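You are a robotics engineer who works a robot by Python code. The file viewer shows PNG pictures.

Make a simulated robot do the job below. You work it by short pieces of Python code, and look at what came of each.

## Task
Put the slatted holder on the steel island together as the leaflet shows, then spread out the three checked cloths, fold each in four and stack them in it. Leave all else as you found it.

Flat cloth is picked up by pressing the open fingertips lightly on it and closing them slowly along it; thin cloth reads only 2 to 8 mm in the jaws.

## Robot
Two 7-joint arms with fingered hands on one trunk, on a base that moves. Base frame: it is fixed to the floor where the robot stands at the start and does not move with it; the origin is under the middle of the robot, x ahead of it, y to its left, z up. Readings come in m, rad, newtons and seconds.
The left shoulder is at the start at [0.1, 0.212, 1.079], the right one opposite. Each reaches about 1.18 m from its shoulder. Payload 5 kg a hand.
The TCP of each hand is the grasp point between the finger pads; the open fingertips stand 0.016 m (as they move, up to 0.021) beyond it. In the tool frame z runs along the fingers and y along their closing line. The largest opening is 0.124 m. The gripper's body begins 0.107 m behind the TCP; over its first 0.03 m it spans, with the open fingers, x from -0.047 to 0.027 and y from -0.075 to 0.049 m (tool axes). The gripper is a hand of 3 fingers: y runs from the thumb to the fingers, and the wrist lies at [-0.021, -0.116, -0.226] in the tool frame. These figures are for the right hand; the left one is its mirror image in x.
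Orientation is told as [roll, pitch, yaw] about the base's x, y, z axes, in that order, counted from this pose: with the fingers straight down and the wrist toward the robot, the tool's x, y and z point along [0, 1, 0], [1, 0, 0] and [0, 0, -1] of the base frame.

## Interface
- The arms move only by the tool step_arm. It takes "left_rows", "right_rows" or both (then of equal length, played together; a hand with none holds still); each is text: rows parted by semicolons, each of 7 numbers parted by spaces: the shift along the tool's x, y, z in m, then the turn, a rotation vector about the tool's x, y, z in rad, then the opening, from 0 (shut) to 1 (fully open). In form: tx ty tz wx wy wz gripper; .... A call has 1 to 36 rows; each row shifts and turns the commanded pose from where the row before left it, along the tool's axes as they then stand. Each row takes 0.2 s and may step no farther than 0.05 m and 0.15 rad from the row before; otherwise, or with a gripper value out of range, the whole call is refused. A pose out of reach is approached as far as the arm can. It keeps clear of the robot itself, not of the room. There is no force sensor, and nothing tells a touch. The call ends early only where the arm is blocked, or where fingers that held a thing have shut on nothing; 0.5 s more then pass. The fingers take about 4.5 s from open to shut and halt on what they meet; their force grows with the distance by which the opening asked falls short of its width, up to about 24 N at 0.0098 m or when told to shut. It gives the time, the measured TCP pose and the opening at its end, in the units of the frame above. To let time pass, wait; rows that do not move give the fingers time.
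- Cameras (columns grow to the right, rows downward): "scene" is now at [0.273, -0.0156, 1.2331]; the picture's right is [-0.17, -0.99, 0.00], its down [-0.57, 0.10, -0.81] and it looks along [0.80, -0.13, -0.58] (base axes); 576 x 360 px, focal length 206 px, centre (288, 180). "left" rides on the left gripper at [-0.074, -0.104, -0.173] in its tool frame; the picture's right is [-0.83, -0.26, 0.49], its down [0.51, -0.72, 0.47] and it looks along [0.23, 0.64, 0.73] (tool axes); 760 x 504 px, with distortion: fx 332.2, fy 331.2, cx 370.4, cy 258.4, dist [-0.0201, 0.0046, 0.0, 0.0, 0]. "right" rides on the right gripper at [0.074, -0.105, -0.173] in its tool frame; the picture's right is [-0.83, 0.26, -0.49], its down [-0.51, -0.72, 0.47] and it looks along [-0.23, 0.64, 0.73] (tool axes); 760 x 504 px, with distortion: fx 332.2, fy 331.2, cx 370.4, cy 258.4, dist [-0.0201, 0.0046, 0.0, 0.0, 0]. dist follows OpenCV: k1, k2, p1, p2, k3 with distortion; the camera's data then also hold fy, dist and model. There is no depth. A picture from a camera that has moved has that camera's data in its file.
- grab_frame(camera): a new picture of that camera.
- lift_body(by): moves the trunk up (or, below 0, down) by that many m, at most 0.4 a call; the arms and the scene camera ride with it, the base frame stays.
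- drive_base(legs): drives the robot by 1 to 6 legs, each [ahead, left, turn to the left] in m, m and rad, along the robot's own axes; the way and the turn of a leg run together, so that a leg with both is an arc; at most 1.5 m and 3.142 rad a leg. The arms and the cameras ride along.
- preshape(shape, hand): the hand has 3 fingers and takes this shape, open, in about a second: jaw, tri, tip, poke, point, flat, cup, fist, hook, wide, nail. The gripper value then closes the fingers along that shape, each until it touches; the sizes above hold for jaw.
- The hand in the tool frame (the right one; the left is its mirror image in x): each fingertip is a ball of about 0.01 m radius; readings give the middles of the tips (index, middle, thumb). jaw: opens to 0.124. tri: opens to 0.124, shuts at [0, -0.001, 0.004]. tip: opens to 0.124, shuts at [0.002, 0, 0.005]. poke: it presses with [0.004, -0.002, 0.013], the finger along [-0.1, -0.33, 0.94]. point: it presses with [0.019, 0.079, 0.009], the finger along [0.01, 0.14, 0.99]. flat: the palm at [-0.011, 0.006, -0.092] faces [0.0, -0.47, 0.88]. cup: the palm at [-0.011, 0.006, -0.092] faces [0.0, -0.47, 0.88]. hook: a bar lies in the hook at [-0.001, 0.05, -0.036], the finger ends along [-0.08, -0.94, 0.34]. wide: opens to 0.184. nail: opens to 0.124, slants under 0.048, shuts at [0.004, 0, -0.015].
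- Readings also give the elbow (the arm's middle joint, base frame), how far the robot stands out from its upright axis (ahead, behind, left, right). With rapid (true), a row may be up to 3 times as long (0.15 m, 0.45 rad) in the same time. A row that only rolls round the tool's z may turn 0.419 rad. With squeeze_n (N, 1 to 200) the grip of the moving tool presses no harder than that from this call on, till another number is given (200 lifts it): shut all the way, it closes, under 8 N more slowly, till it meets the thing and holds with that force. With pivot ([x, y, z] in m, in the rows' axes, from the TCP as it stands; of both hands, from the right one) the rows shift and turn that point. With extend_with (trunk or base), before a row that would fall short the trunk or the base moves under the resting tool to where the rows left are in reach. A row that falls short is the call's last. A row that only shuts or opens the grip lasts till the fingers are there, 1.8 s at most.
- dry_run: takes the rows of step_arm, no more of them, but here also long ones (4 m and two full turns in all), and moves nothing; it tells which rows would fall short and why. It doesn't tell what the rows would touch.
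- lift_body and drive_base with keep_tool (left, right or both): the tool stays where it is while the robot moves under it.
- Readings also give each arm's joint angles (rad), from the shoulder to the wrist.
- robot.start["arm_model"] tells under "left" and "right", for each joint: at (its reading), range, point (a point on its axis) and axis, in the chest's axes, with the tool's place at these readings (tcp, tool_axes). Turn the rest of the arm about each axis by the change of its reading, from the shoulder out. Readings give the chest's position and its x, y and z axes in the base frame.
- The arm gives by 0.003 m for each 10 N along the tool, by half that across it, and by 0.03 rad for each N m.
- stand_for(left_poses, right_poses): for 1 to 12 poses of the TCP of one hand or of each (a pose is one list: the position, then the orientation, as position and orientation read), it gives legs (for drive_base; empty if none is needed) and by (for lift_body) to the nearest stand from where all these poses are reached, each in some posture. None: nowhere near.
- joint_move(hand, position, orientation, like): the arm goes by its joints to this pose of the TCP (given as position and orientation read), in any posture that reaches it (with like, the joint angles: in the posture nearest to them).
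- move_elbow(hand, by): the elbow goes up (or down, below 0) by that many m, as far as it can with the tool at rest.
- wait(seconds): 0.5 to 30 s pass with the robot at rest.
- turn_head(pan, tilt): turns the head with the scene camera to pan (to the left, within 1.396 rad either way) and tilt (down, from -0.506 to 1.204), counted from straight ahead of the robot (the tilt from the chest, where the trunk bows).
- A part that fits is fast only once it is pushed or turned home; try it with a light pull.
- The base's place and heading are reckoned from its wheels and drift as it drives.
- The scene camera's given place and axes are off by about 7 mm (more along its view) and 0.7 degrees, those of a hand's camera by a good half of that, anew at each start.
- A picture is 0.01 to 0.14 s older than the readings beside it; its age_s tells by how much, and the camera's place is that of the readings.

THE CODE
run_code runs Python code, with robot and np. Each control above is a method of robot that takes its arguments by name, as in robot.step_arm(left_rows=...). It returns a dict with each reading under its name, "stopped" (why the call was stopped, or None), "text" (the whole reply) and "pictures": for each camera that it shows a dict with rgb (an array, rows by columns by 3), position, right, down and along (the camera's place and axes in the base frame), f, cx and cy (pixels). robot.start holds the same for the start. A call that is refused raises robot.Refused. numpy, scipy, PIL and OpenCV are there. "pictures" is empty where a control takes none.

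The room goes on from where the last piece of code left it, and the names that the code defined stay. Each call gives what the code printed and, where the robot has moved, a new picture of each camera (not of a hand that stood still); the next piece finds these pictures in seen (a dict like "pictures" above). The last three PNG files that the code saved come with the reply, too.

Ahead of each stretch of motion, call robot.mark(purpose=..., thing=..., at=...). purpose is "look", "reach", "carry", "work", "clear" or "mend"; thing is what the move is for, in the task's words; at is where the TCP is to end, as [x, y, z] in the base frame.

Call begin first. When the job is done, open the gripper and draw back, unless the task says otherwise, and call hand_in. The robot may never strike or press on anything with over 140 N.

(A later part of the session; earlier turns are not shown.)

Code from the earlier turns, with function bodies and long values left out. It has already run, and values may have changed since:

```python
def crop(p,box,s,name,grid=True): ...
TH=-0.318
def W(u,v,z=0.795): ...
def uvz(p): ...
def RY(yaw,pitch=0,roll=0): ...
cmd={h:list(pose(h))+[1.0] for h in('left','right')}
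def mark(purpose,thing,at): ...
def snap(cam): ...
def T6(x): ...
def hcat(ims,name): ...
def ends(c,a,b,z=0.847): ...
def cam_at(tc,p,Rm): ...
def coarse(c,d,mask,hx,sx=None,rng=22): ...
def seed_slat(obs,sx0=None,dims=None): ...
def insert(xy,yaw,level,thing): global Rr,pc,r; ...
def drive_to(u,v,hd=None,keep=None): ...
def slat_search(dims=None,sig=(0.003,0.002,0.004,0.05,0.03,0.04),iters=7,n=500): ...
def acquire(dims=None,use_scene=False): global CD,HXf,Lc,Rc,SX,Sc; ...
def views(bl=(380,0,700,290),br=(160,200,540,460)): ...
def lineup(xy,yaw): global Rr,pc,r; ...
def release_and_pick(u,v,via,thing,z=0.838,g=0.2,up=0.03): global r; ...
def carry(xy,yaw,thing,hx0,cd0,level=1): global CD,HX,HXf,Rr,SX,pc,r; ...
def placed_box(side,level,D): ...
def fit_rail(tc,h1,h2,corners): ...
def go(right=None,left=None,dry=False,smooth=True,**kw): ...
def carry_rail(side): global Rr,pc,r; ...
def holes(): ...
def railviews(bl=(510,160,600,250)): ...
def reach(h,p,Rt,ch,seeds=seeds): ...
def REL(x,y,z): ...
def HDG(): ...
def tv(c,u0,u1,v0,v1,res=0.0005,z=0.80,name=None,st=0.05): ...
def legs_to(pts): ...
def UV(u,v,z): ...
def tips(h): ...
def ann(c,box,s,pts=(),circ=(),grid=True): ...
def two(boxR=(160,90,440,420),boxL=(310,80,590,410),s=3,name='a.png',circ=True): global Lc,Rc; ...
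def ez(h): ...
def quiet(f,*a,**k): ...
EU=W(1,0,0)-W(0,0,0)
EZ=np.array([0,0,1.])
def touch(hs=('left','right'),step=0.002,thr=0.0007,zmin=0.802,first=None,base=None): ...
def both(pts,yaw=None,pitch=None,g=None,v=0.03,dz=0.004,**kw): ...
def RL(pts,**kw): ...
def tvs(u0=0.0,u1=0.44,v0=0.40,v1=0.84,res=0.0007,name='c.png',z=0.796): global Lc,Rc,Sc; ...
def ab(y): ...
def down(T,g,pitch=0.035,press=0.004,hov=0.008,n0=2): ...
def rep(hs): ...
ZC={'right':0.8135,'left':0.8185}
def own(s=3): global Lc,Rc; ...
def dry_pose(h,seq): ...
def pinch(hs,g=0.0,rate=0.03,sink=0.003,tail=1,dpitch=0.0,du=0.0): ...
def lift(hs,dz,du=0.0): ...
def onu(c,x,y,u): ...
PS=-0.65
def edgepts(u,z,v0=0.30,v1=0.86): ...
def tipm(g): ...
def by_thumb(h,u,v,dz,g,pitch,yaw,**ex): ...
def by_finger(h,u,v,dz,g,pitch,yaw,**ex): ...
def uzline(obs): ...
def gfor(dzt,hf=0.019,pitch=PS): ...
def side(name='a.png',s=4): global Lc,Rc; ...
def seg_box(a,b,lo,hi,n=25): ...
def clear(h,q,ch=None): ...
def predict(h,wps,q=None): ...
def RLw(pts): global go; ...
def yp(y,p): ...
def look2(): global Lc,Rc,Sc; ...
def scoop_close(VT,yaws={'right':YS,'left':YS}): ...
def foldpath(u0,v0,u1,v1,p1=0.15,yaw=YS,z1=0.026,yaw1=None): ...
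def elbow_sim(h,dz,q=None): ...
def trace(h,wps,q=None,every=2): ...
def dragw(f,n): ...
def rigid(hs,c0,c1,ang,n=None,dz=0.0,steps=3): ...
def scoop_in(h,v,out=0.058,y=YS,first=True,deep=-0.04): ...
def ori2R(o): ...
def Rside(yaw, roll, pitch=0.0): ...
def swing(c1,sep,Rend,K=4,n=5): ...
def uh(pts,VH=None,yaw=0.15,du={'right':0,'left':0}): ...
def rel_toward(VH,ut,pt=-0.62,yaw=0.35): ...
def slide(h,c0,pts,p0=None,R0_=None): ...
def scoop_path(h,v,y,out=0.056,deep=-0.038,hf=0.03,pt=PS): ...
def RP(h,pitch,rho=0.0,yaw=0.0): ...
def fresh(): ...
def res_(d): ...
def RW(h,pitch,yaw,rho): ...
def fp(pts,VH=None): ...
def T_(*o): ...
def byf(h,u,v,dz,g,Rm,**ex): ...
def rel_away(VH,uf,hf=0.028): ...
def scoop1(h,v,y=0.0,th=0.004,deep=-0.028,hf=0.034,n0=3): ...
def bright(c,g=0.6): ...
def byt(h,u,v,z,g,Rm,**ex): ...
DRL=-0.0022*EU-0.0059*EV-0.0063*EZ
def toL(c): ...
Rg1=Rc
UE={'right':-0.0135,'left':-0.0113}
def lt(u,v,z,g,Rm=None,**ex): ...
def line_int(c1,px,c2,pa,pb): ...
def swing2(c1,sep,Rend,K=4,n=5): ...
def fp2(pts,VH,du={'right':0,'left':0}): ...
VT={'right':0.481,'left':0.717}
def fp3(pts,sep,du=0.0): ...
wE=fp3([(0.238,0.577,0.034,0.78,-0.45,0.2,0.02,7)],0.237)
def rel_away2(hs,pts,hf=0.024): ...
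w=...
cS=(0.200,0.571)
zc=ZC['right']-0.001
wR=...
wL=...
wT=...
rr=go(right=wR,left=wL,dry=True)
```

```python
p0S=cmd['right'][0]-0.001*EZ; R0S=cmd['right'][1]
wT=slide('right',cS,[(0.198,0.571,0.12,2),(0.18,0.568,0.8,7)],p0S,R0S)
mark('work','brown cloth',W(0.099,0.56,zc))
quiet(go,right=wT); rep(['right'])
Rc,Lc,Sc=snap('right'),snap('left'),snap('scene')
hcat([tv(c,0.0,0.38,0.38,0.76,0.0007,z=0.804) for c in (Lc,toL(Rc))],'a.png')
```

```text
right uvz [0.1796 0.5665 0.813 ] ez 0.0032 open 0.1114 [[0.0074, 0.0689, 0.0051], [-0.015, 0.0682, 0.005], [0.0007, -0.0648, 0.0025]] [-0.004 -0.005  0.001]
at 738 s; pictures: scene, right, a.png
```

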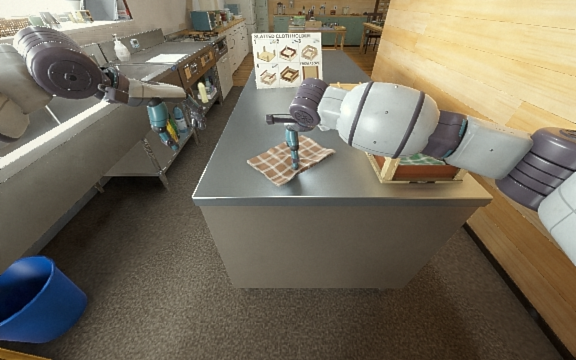

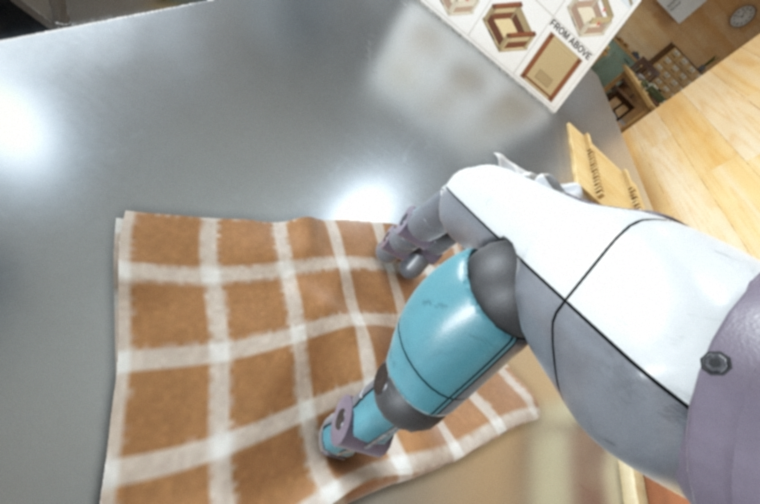

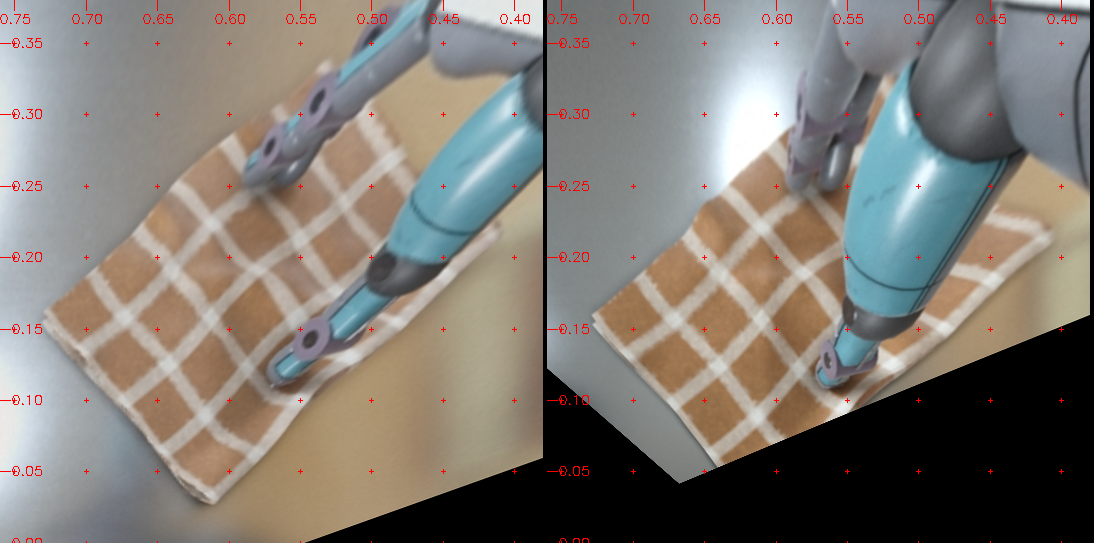

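```python
wT=slide('right',cS,[(0.163,0.565,1.3,5),(0.14,0.562,1.63,4),(0.112,0.56,1.63,3)],p0S,R0S)
quiet(go,right=wT); rep(['right'])
Rc,Lc,Sc=snap('right'),snap('left'),snap('scene')
hcat([tv(c,-0.06,0.30,0.42,0.70,0.0006,z=0.804) for c in (Lc,toL(Rc),Sc)],'a.png')
```

```text
right uvz [0.1116 0.5591 0.8131] ez 0.0033 open 0.1113 [[0.0074, 0.0689, 0.0051], [-0.0164, 0.0693, 0.0048], [-0.0004, -0.0635, 0.0027]] [-0.009 -0.007  0.   ]
at 742 s; pictures: scene, right, a.png
```

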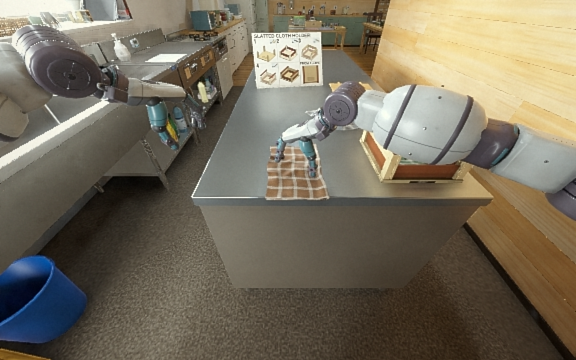

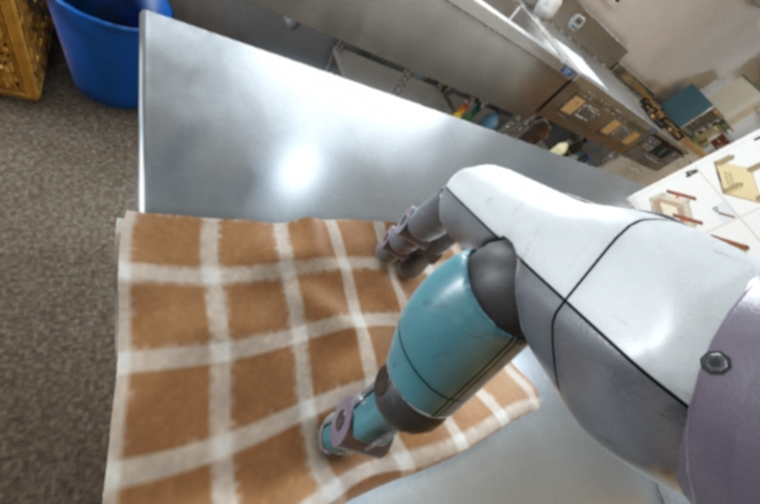

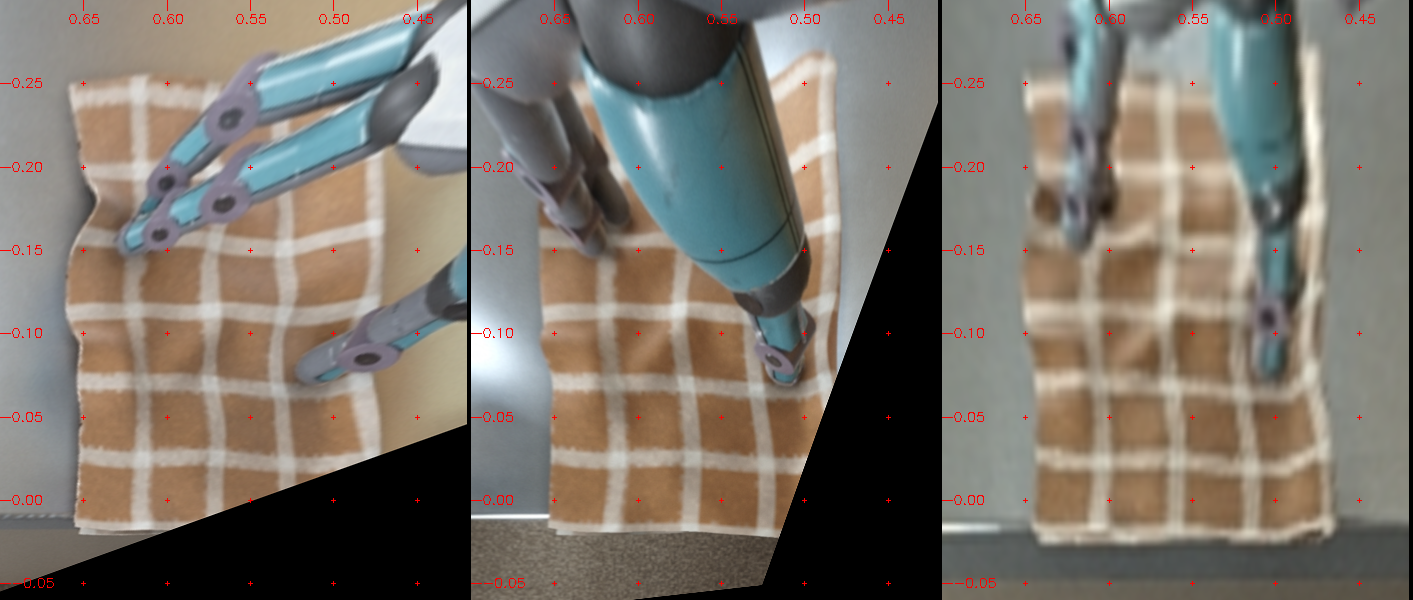

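```python
p0=cmd['right'][0]
w=[dict(p=p0-0.0175*EU,n=3),dict(n=1),dict(p=p0-0.0175*EU+0.025*EZ,n=2)]
quiet(go,right=w,smooth=False)
VT={'right':0.493,'left':0.634}
def scoop2(h,v,n0,deep=-0.03):
    w=scoop_path(h,v,0.35,deep=deep); w[0]['n']=n0; w[1]['n']=4
    w[2]=by_thumb(h,UE[h]-0.0165,v,deep,gfor(deep,0.03),PS,0.35,n=4)
    w[3:]=[by_thumb(h,UE[h]-0.014,v,-0.016,gfor(-0.016,0.03),PS,0.35,n=3)]
    return w
wS={h:scoop2(h,VT[h],10) for h in VT}
wS['right']=[dict(p=W(0.06,0.535,0.865),R=RY(TH+0.72,-0.1),g=0.85,n=4)]+wS['right']; wS['right'][1]['n']=6
rr=go(dry=True,**wS); predict('right',wS['right'])
if 'every row' in rr['text']:
    mark('reach','brown cloth',wS['right'][-1]['p'])
    quiet(go,**wS); rep(VT)
    Rc,Lc,Sc=snap('right'),snap('left'),snap('scene')
    hcat([ann(Rc,(100,160,440,450),2),ann(Lc,(300,160,640,450),2)],'a.png')
    hcat([tv(Sc,-0.06,0.30,0.42,0.70,0.0006,z=0.804)],'b.png')
```

```text
21 every row is in reach
right pred clear holder/table [0.095 0.122] end elbow [-0.3412 -0.0172  0.9308] q [ 1.6483  1.0015 -1.3968  2.3617 -0.099  -1.0108  1.3969] e 0.0000
right uvz [0.     0.5018 0.8045] ez -0.0008 open 0.0621 [[0.0079, 0.0404, 0.0051], [-0.0161, 0.039, 0.0047], [-0.0003, -0.0426, 0.0041]] [ 0.001  -0.0044 -0.0008]
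left uvz [0.0031 0.6233 0.8103] ez -0.0010 open 0.0607 [[-0.0077, 0.0392, 0.0043], [0.0151, 0.0397, 0.0047], [-0.0001, -0.0406, 0.0034]] [-0.003  -0.0006  0.0008]
at 751 s; pictures: scene, right, left, a.png, b.png
```

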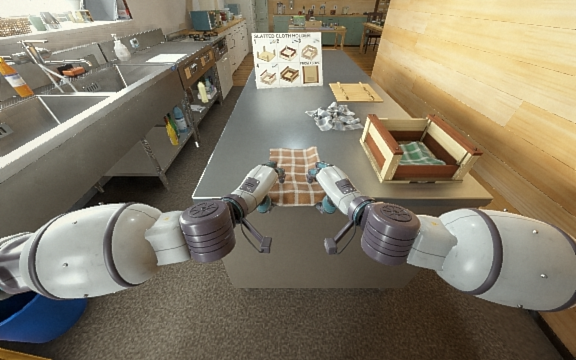

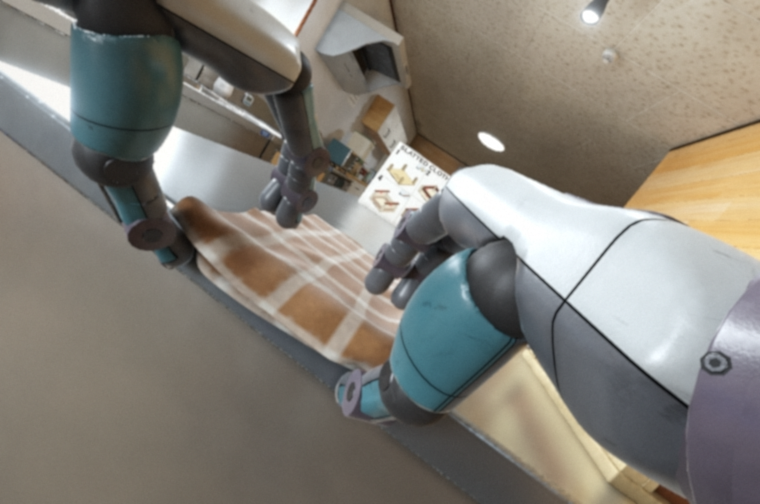

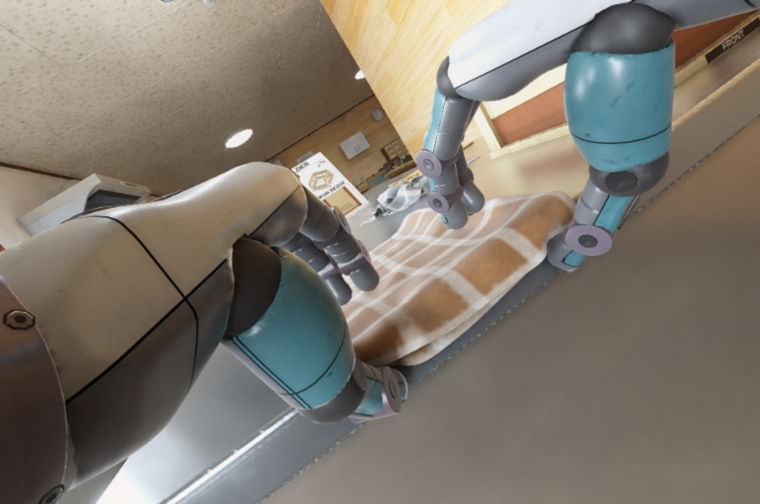

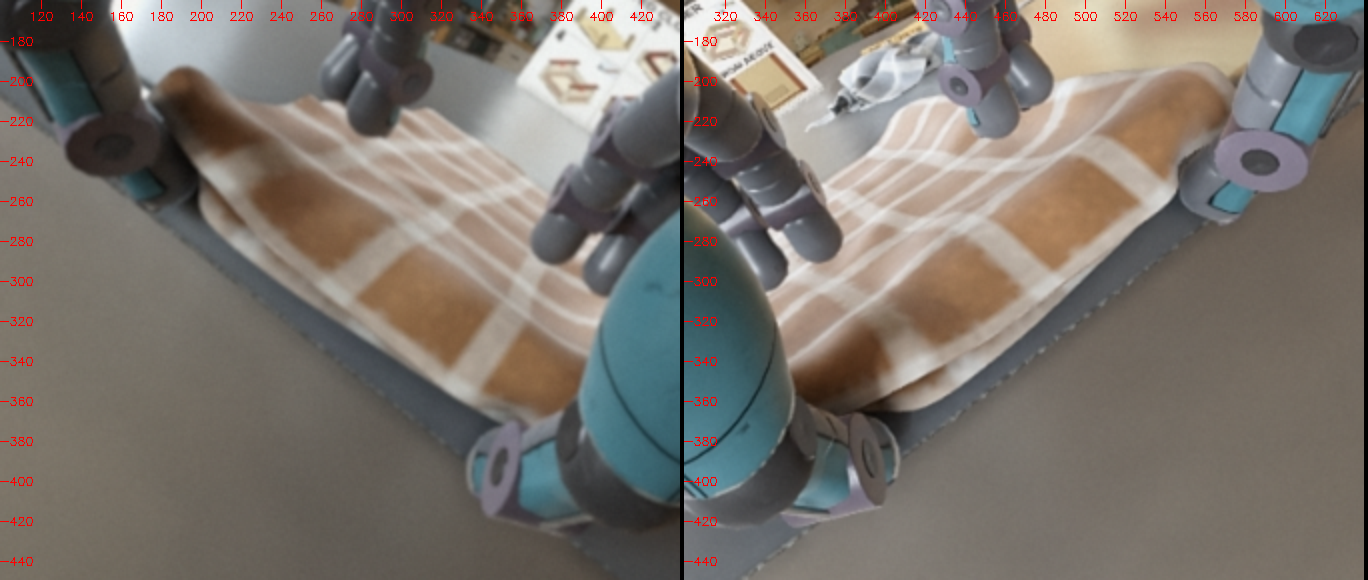

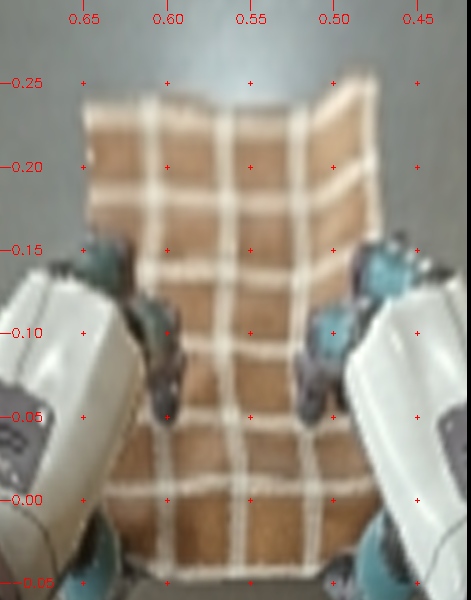

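```python
hcat([ann(bright(Rc),(140,180,250,290),7),ann(bright(Lc),(340,310,450,420),7)],'a.png')
hcat([ann(bright(Lc),(510,180,620,290),7),ann(bright(Rc),(300,320,410,430),7)],'b.png')
```

```text
at 751 s; pictures: a.png, b.png
```

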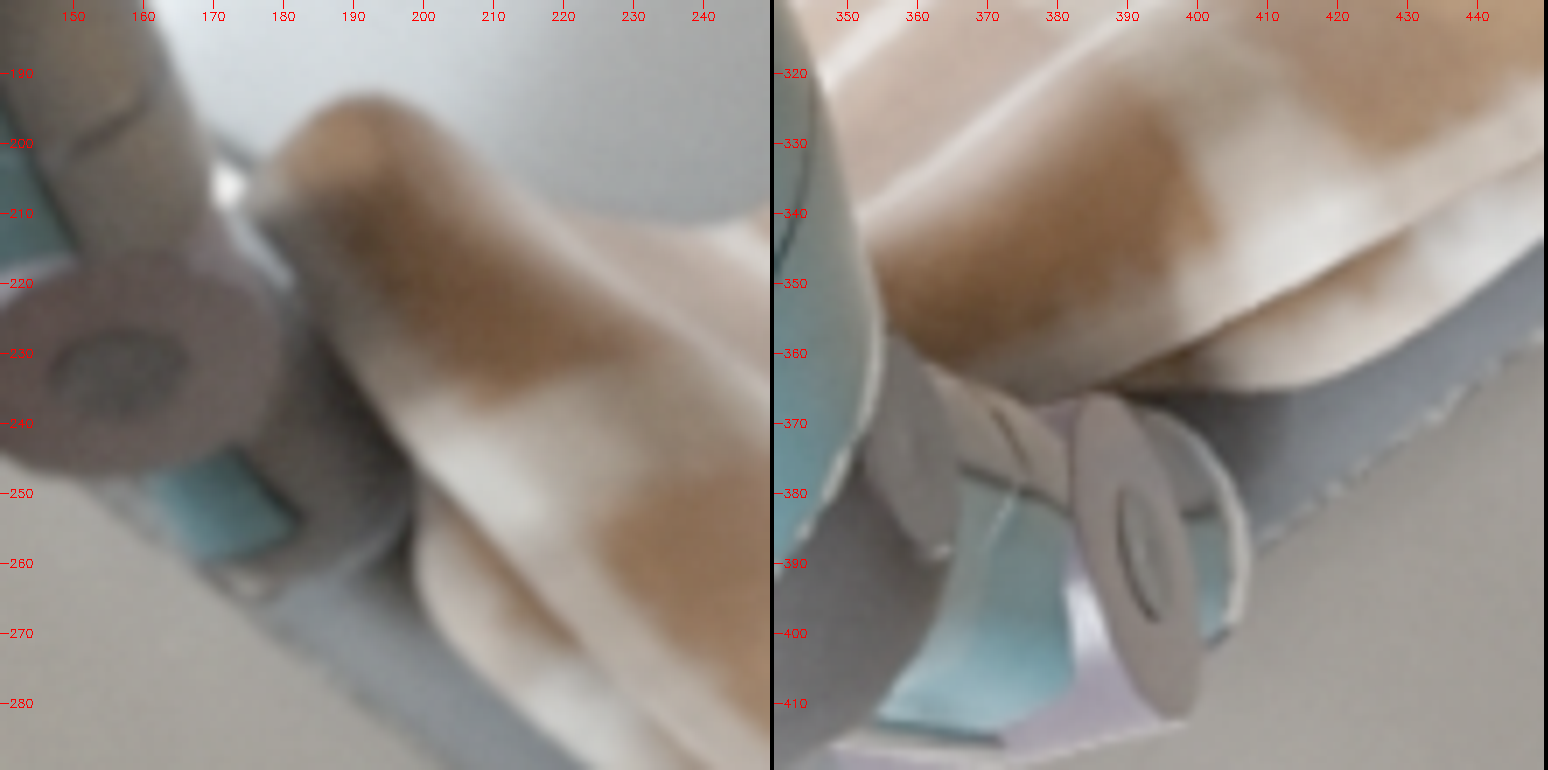

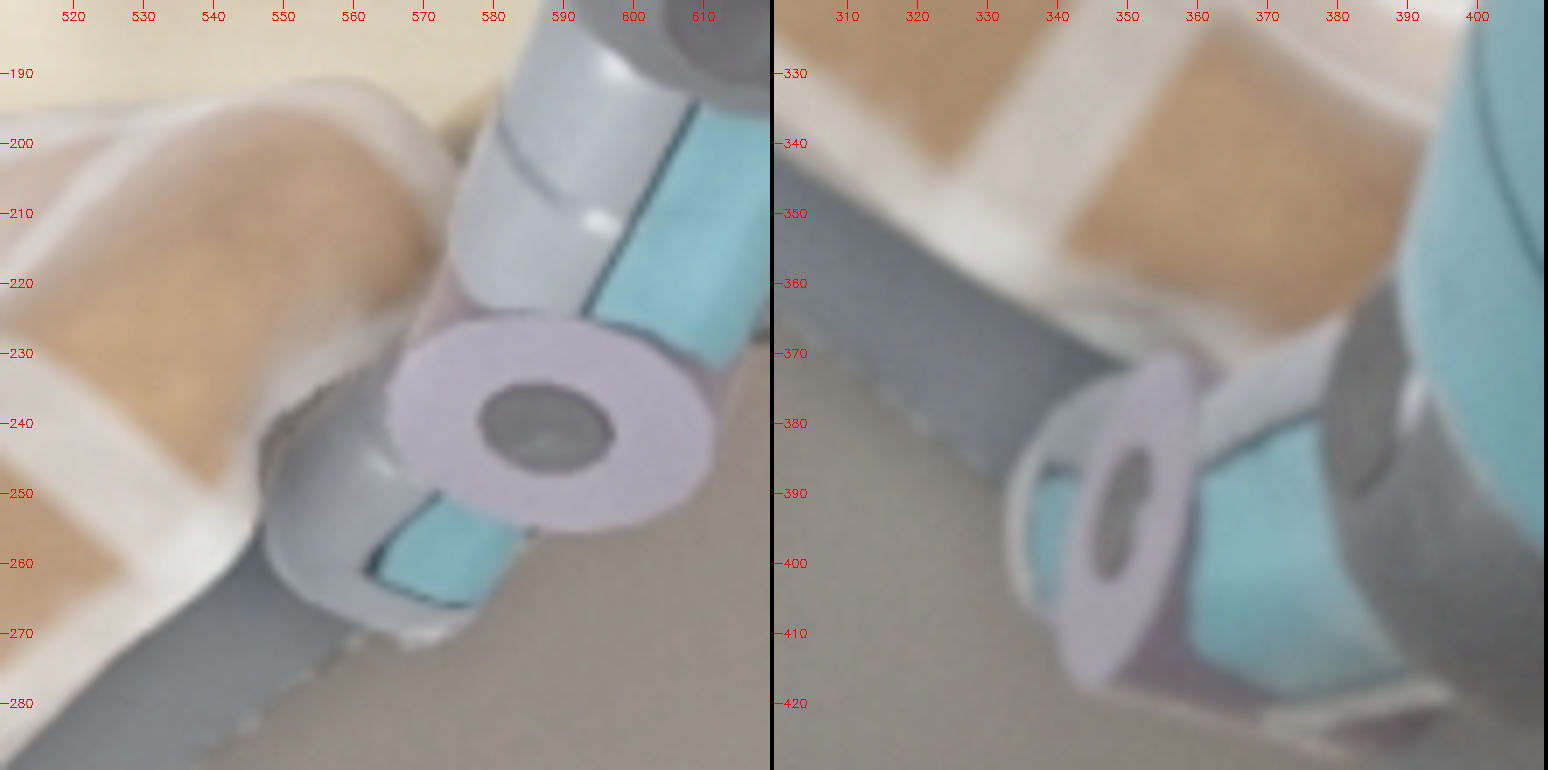

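```python
w=scoop_close(VT)
quiet(go,smooth=False,**w); rep(VT)
Rc,Lc,Sc=snap('right'),snap('left'),snap('scene')
hcat([ann(bright(Rc,0.8),(190,140,420,360),4),ann(bright(Lc,0.8),(330,140,560,360),4)],'a.png')
hcat([tv(Sc,-0.06,0.30,0.42,0.70,0.0006,z=0.804)],'b.png')
```

```text
right uvz [-0.0215  0.495   0.8079] ez 0.0009 open 0.0043 [[0.0073, 0.0115, 0.0054], [-0.0151, 0.0084, 0.0034], [0.0008, -0.0066, 0.0011]] [-0.007   0.0055 -0.0009]
left uvz [-0.0189  0.63    0.8132] ez 0.0002 open 0.0072 [[-0.0081, 0.0115, 0.0053], [0.0161, 0.0107, 0.0032], [-0.0011, -0.0081, 0.0007]] [-0.005 -0.004  0.   ]
at 755 s; pictures: scene, right, left, a.png, b.png
```

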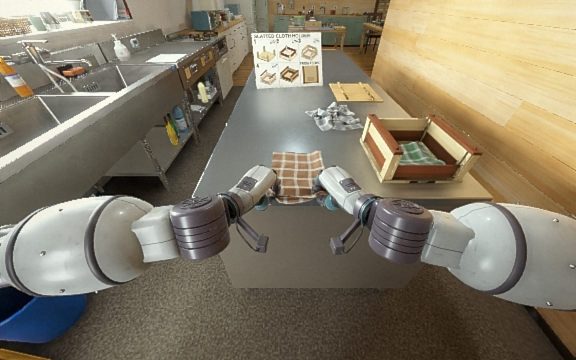

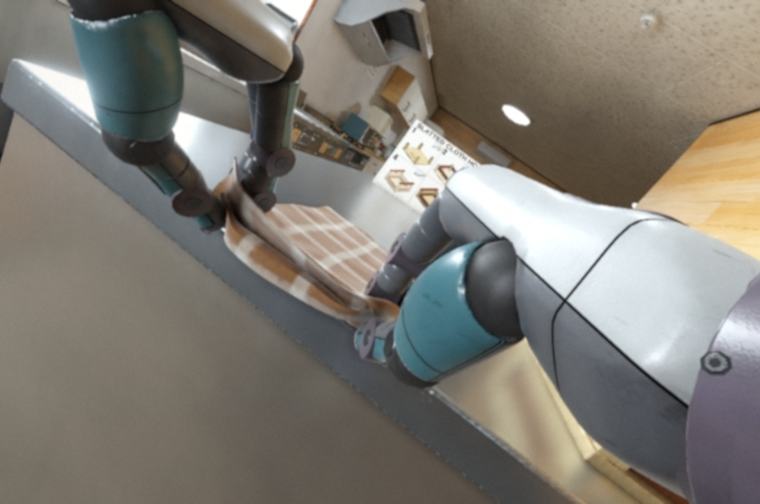

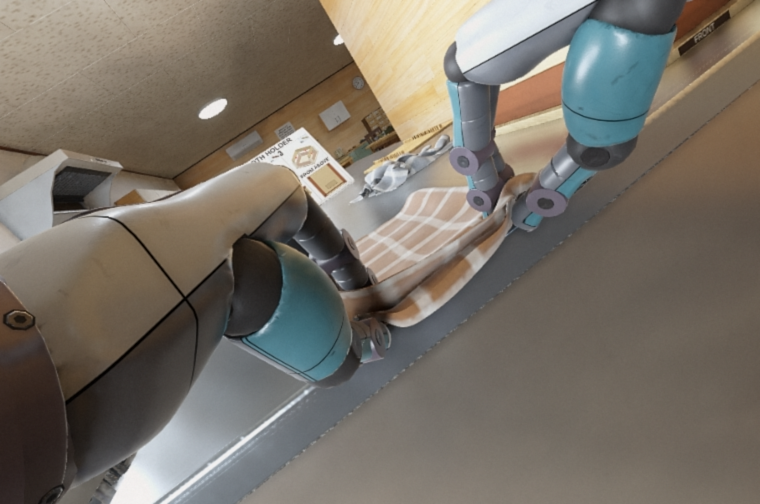

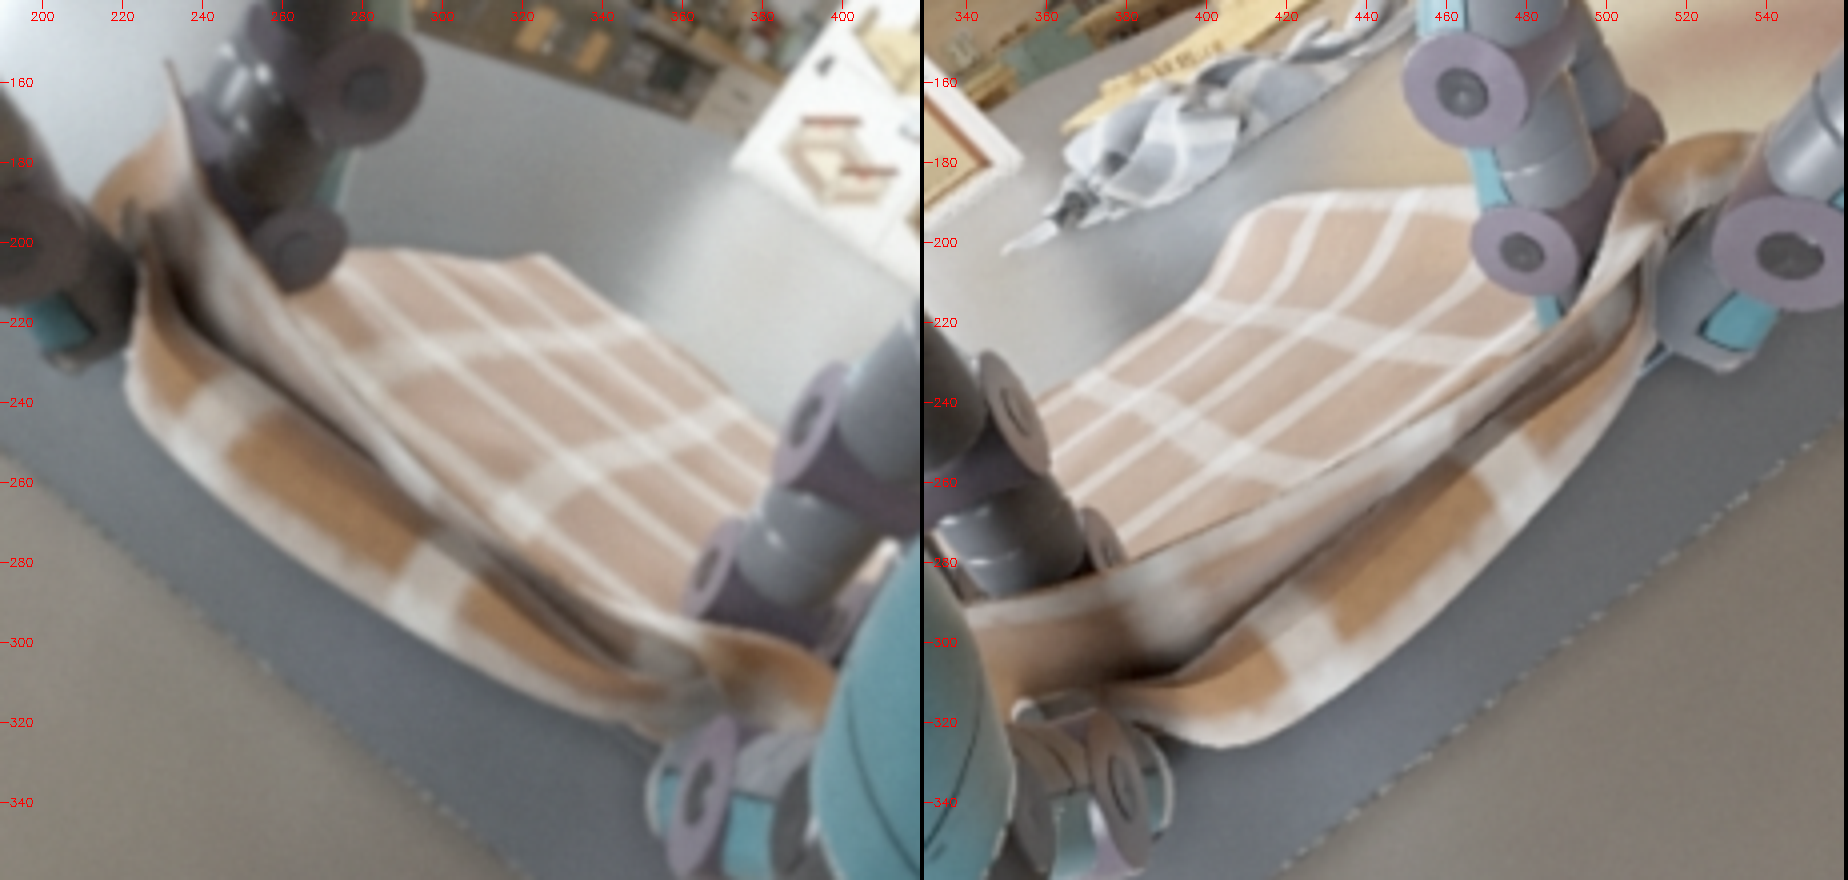

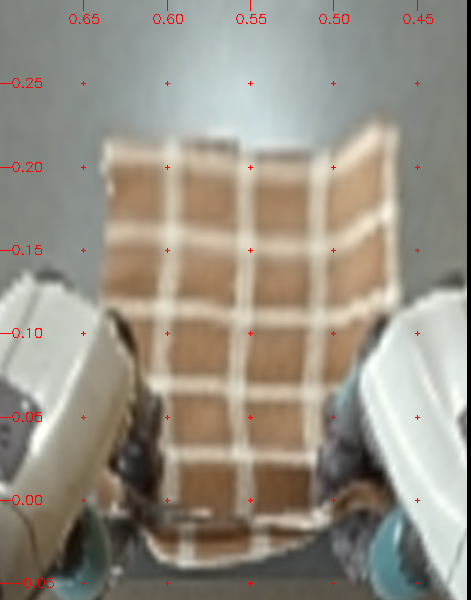

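```python
sepB=np.linalg.norm(cmd['left'][0]-(cmd['right'][0]-DRL)); print(sepB)
sepB+=0.004
w=fp3([(-0.008,0.565,0.03,-0.5,0.3,0.03,0.0,3),(0.035,0.564,0.072,-0.3,0.22,0.1,0.002,4),(0.08,0.562,0.114,0.0,0.1,0.19,0.003,5),(0.132,0.56,0.066,0.4,-0.08,0.22,0.004,5),(0.172,0.559,0.038,0.72,-0.3,0.2,0.005,5)],sepB)
rr=go(dry=True,**w); predict('right',w['right'])
if 'every row' in rr['text']:
    mark('work','brown cloth',w['right'][-1]['p'])
    quiet(go,**w); rep(VT)
    Rc,Lc,Sc=snap('right'),snap('left'),snap('scene')
    hcat([tv(c,0.02,0.28,0.43,0.69,0.0004,z=0.81) for c in (Lc,toL(Rc))],'a.png')
    crop(Sc,(230,100,350,210),8,'b.png')
```

```text
0.13073920303331305
22 every row is in reach
right pred clear holder/table [0.06 0.15] end elbow [-0.1618  0.1577  1.0202] q [ 2.0482  0.5241 -1.2987  1.2347  1.5177 -1.6062  1.1199] e 0.0000
right uvz [0.1668 0.486  0.8314] ez -0.0013 open 0.0 [[0.0073, 0.0124, 0.006], [-0.0162, 0.0047, 0.003], [0.0012, -0.005, 0.0023]] [ 0.0047  0.0027 -0.0029]
left uvz [0.1735 0.6233 0.8373] ez -0.0017 open 0.0046 [[-0.0077, 0.0112, 0.0051], [0.0146, 0.009, 0.003], [-0.001, -0.0082, 0.0016]] [0.0027 0.0003 0.0033]
at 761 s; pictures: scene, right, left, a.png, b.png
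```

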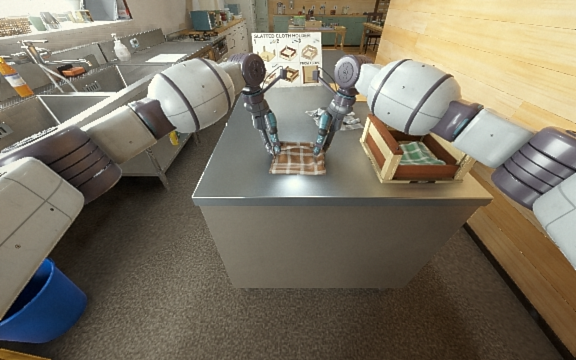

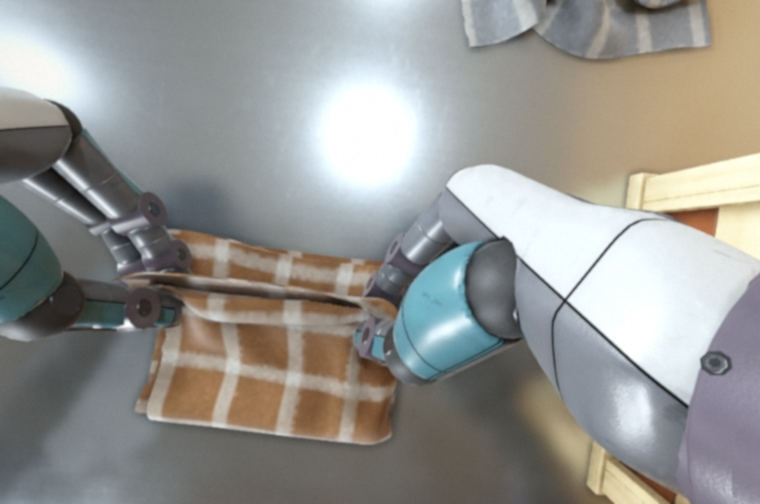

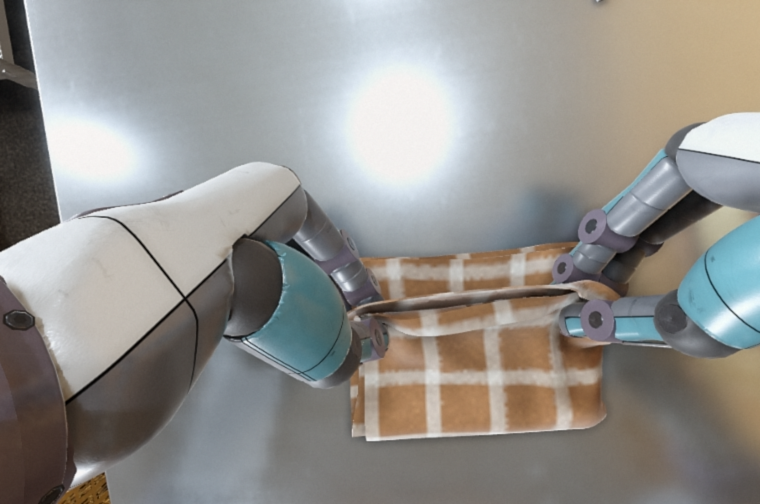

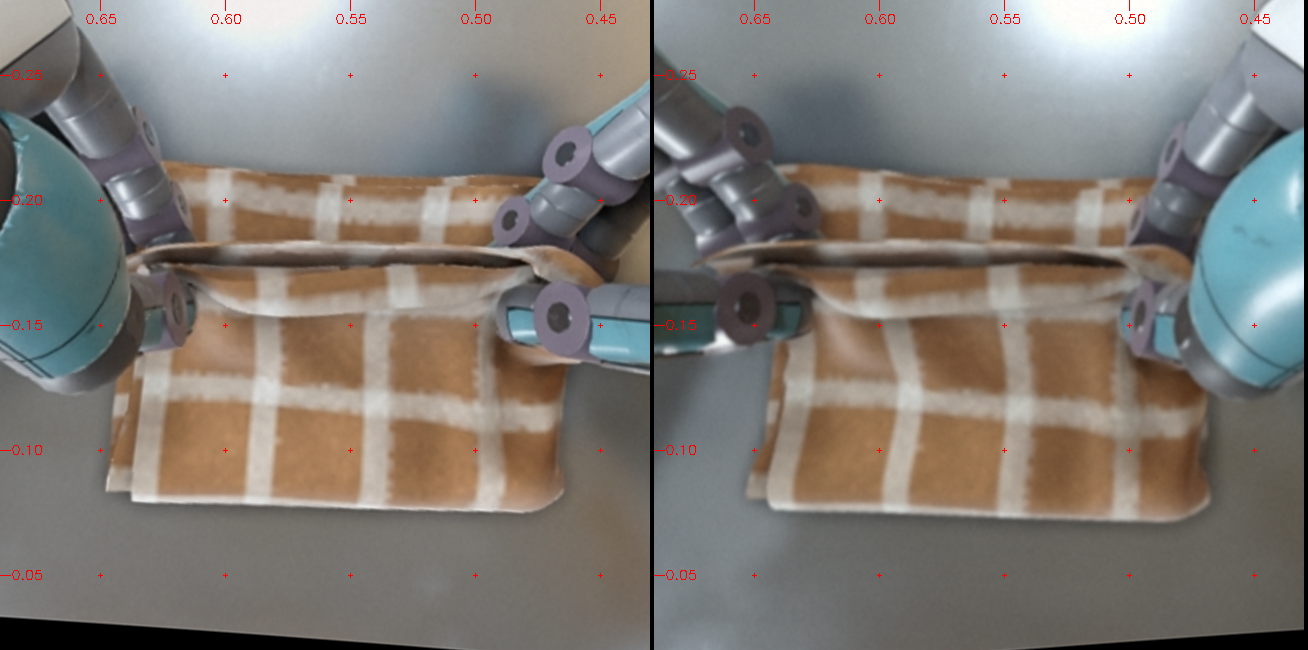

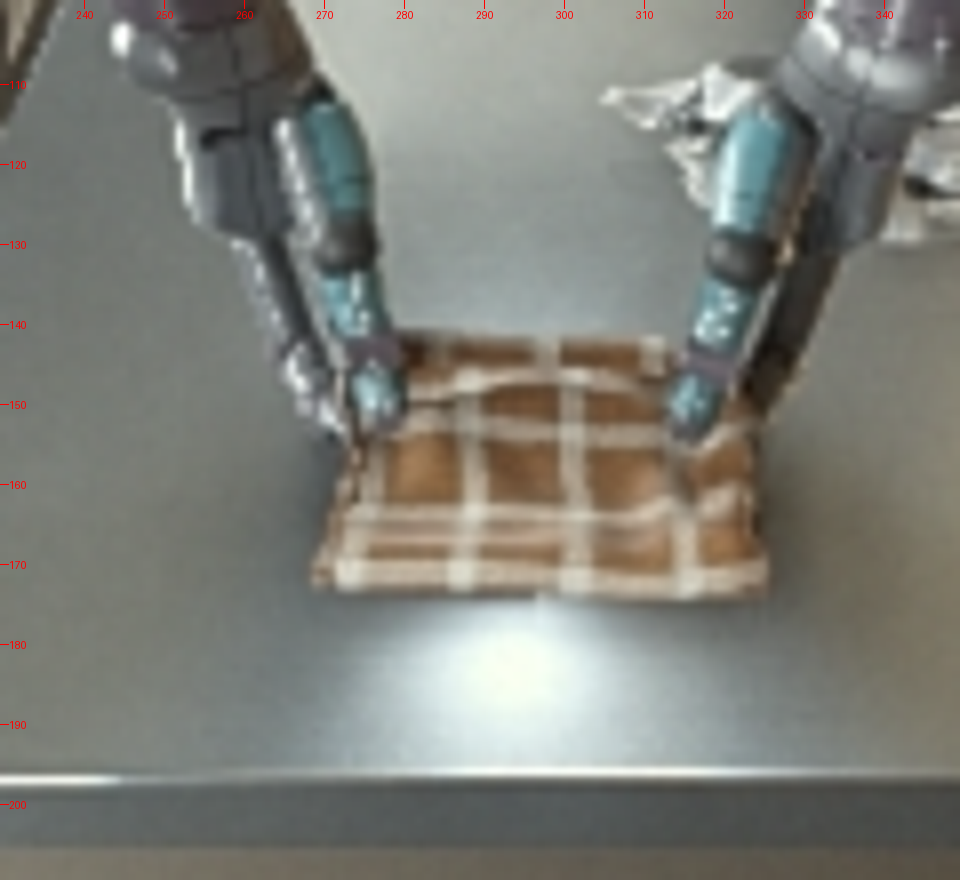

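```python
w=rel_away2(VT,[(0.02,0.005,0.029,0.24,0.66,-0.28,0.2,3),(0.06,0.014,0.03,0.3,0.45,-0.2,0.18,4),(0.075,0.02,0.075,0.45,0.22,-0.1,0.18,4)])
for h in w: w[h][0]['p']=w[h][0]['p']+0.003*EU-0.004*EZ
rr=go(dry=True,smooth=False,**w); predict('right',w['right'])
if 'every row' in rr['text']:
    mark('clear','brown cloth',w['right'][-1]['p'])
    quiet(go,smooth=False,**w); rep(VT)
    Rc,Lc,Sc=snap('right'),snap('left'),snap('scene')
    hcat([tv(c,0.02,0.28,0.43,0.69,0.0004,z=0.81) for c in (Lc,toL(Rc))],'a.png')
    crop(Sc,(230,100,350,210),8,'b.png')
```

```text
14 every row is in reach
right pred clear holder/table [0.06  0.161] end elbow [-0.1801  0.1159  1.0486] q [ 2.1136  0.6237 -1.3332  1.4697  1.2179 -1.3663  1.0127] e 0.0000
right uvz [0.2101 0.4672 0.8823] ez -0.0007 open 0.0534 [[0.0092, 0.0371, 0.0045], [-0.0165, 0.0373, 0.0048], [0.0, -0.0383, 0.0041]] [-0.003  -0.     -0.0005]
left uvz [0.2176 0.6437 0.8892] ez 0.0002 open 0.0534 [[-0.0092, 0.0371, 0.0048], [0.0158, 0.037, 0.005], [0.0, -0.0382, 0.0038]] [-0.0032 -0.0021  0.0046]
at 764 s; pictures: scene, right, left, a.png, b.png
```

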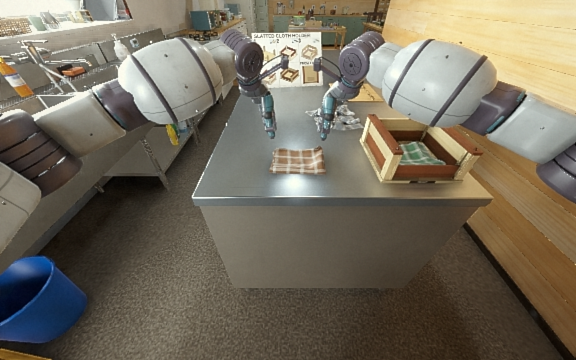

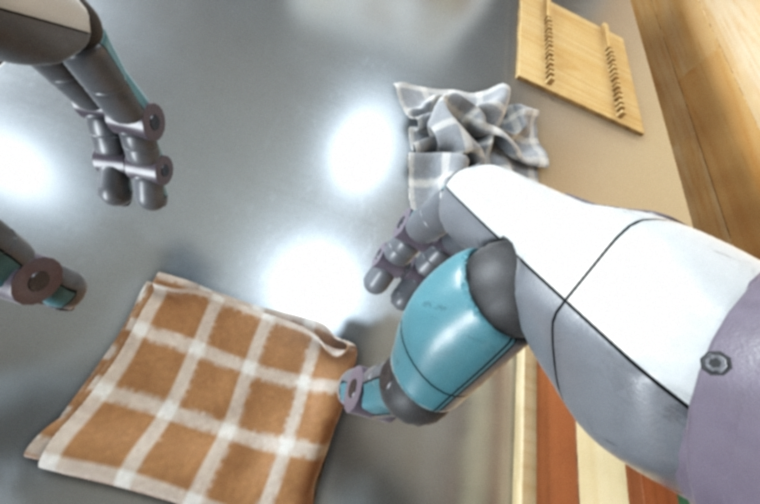

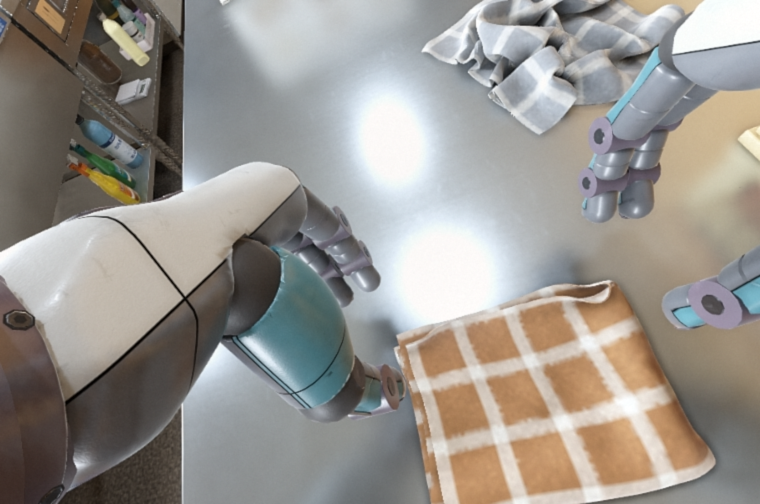

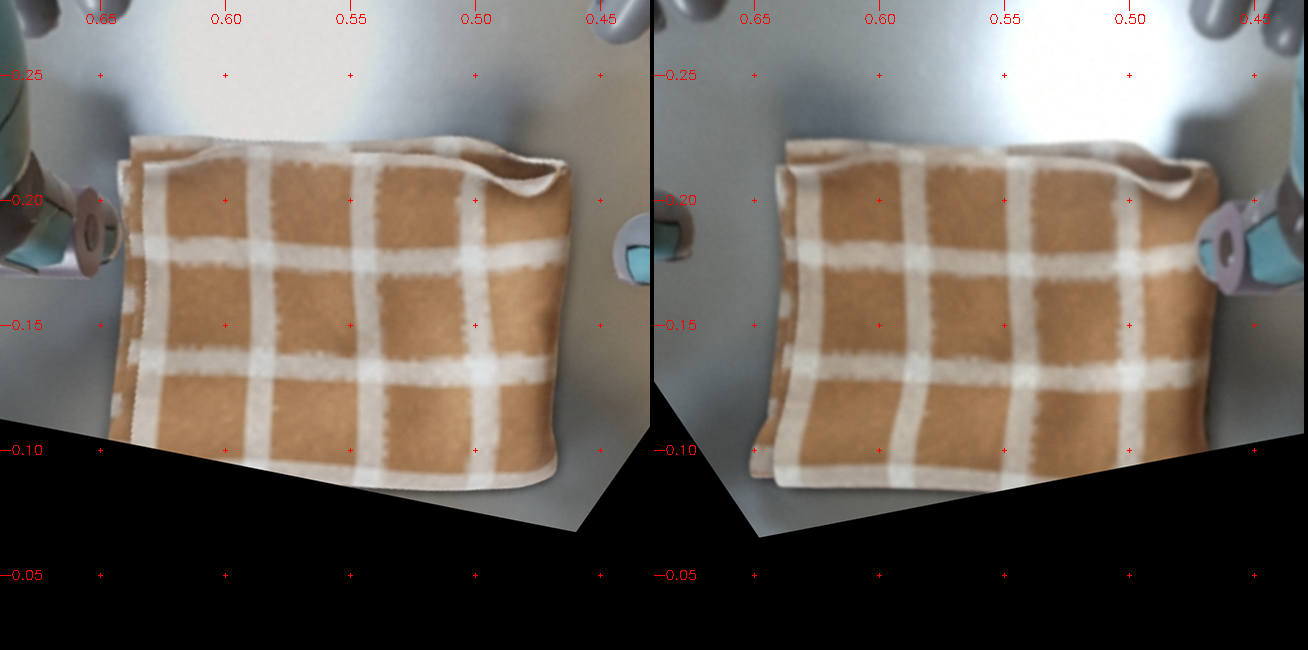

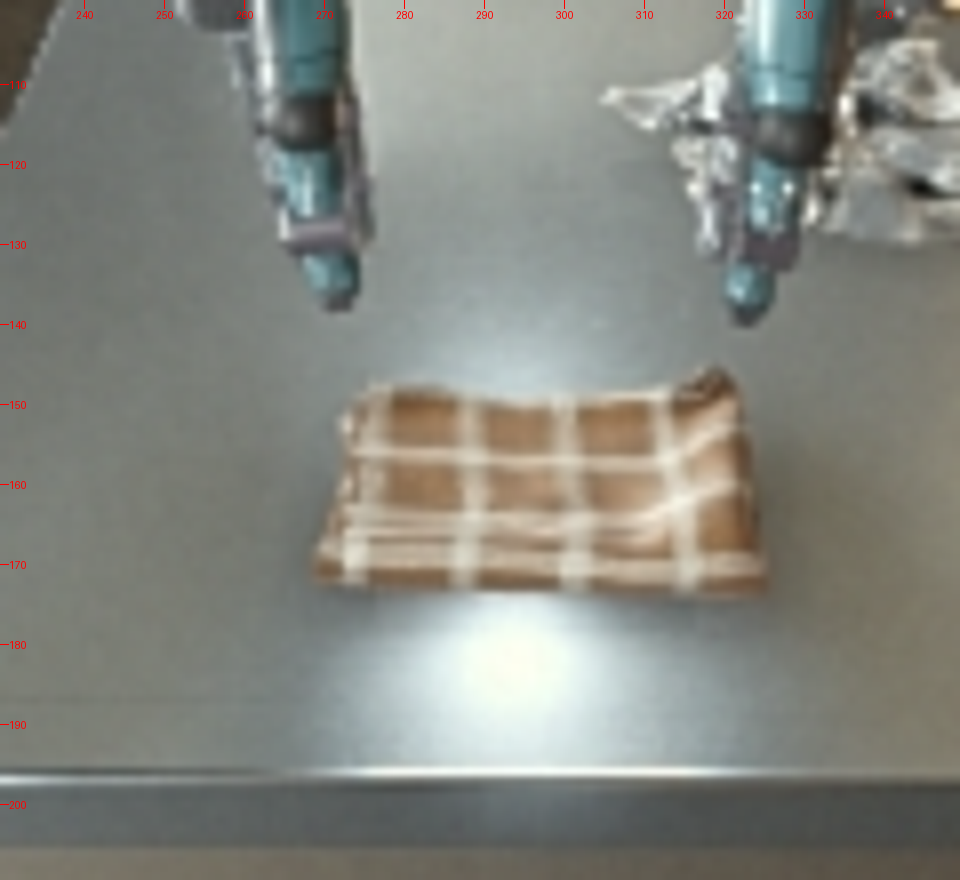

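```python
Rg0,Lg0=Rc,Lc
hcat([ann(Lc,(410,0,690,150),4),ann(Rc,(385,70,560,220),4)],'a.png')
hcat([tv(c,0.34,0.66,0.22,0.54,0.0005,z=0.803) for c in (Lc,toL(Rc),toL(Rg1))],'b.png')
```

```text
at 764 s; pictures: a.png, b.png
```

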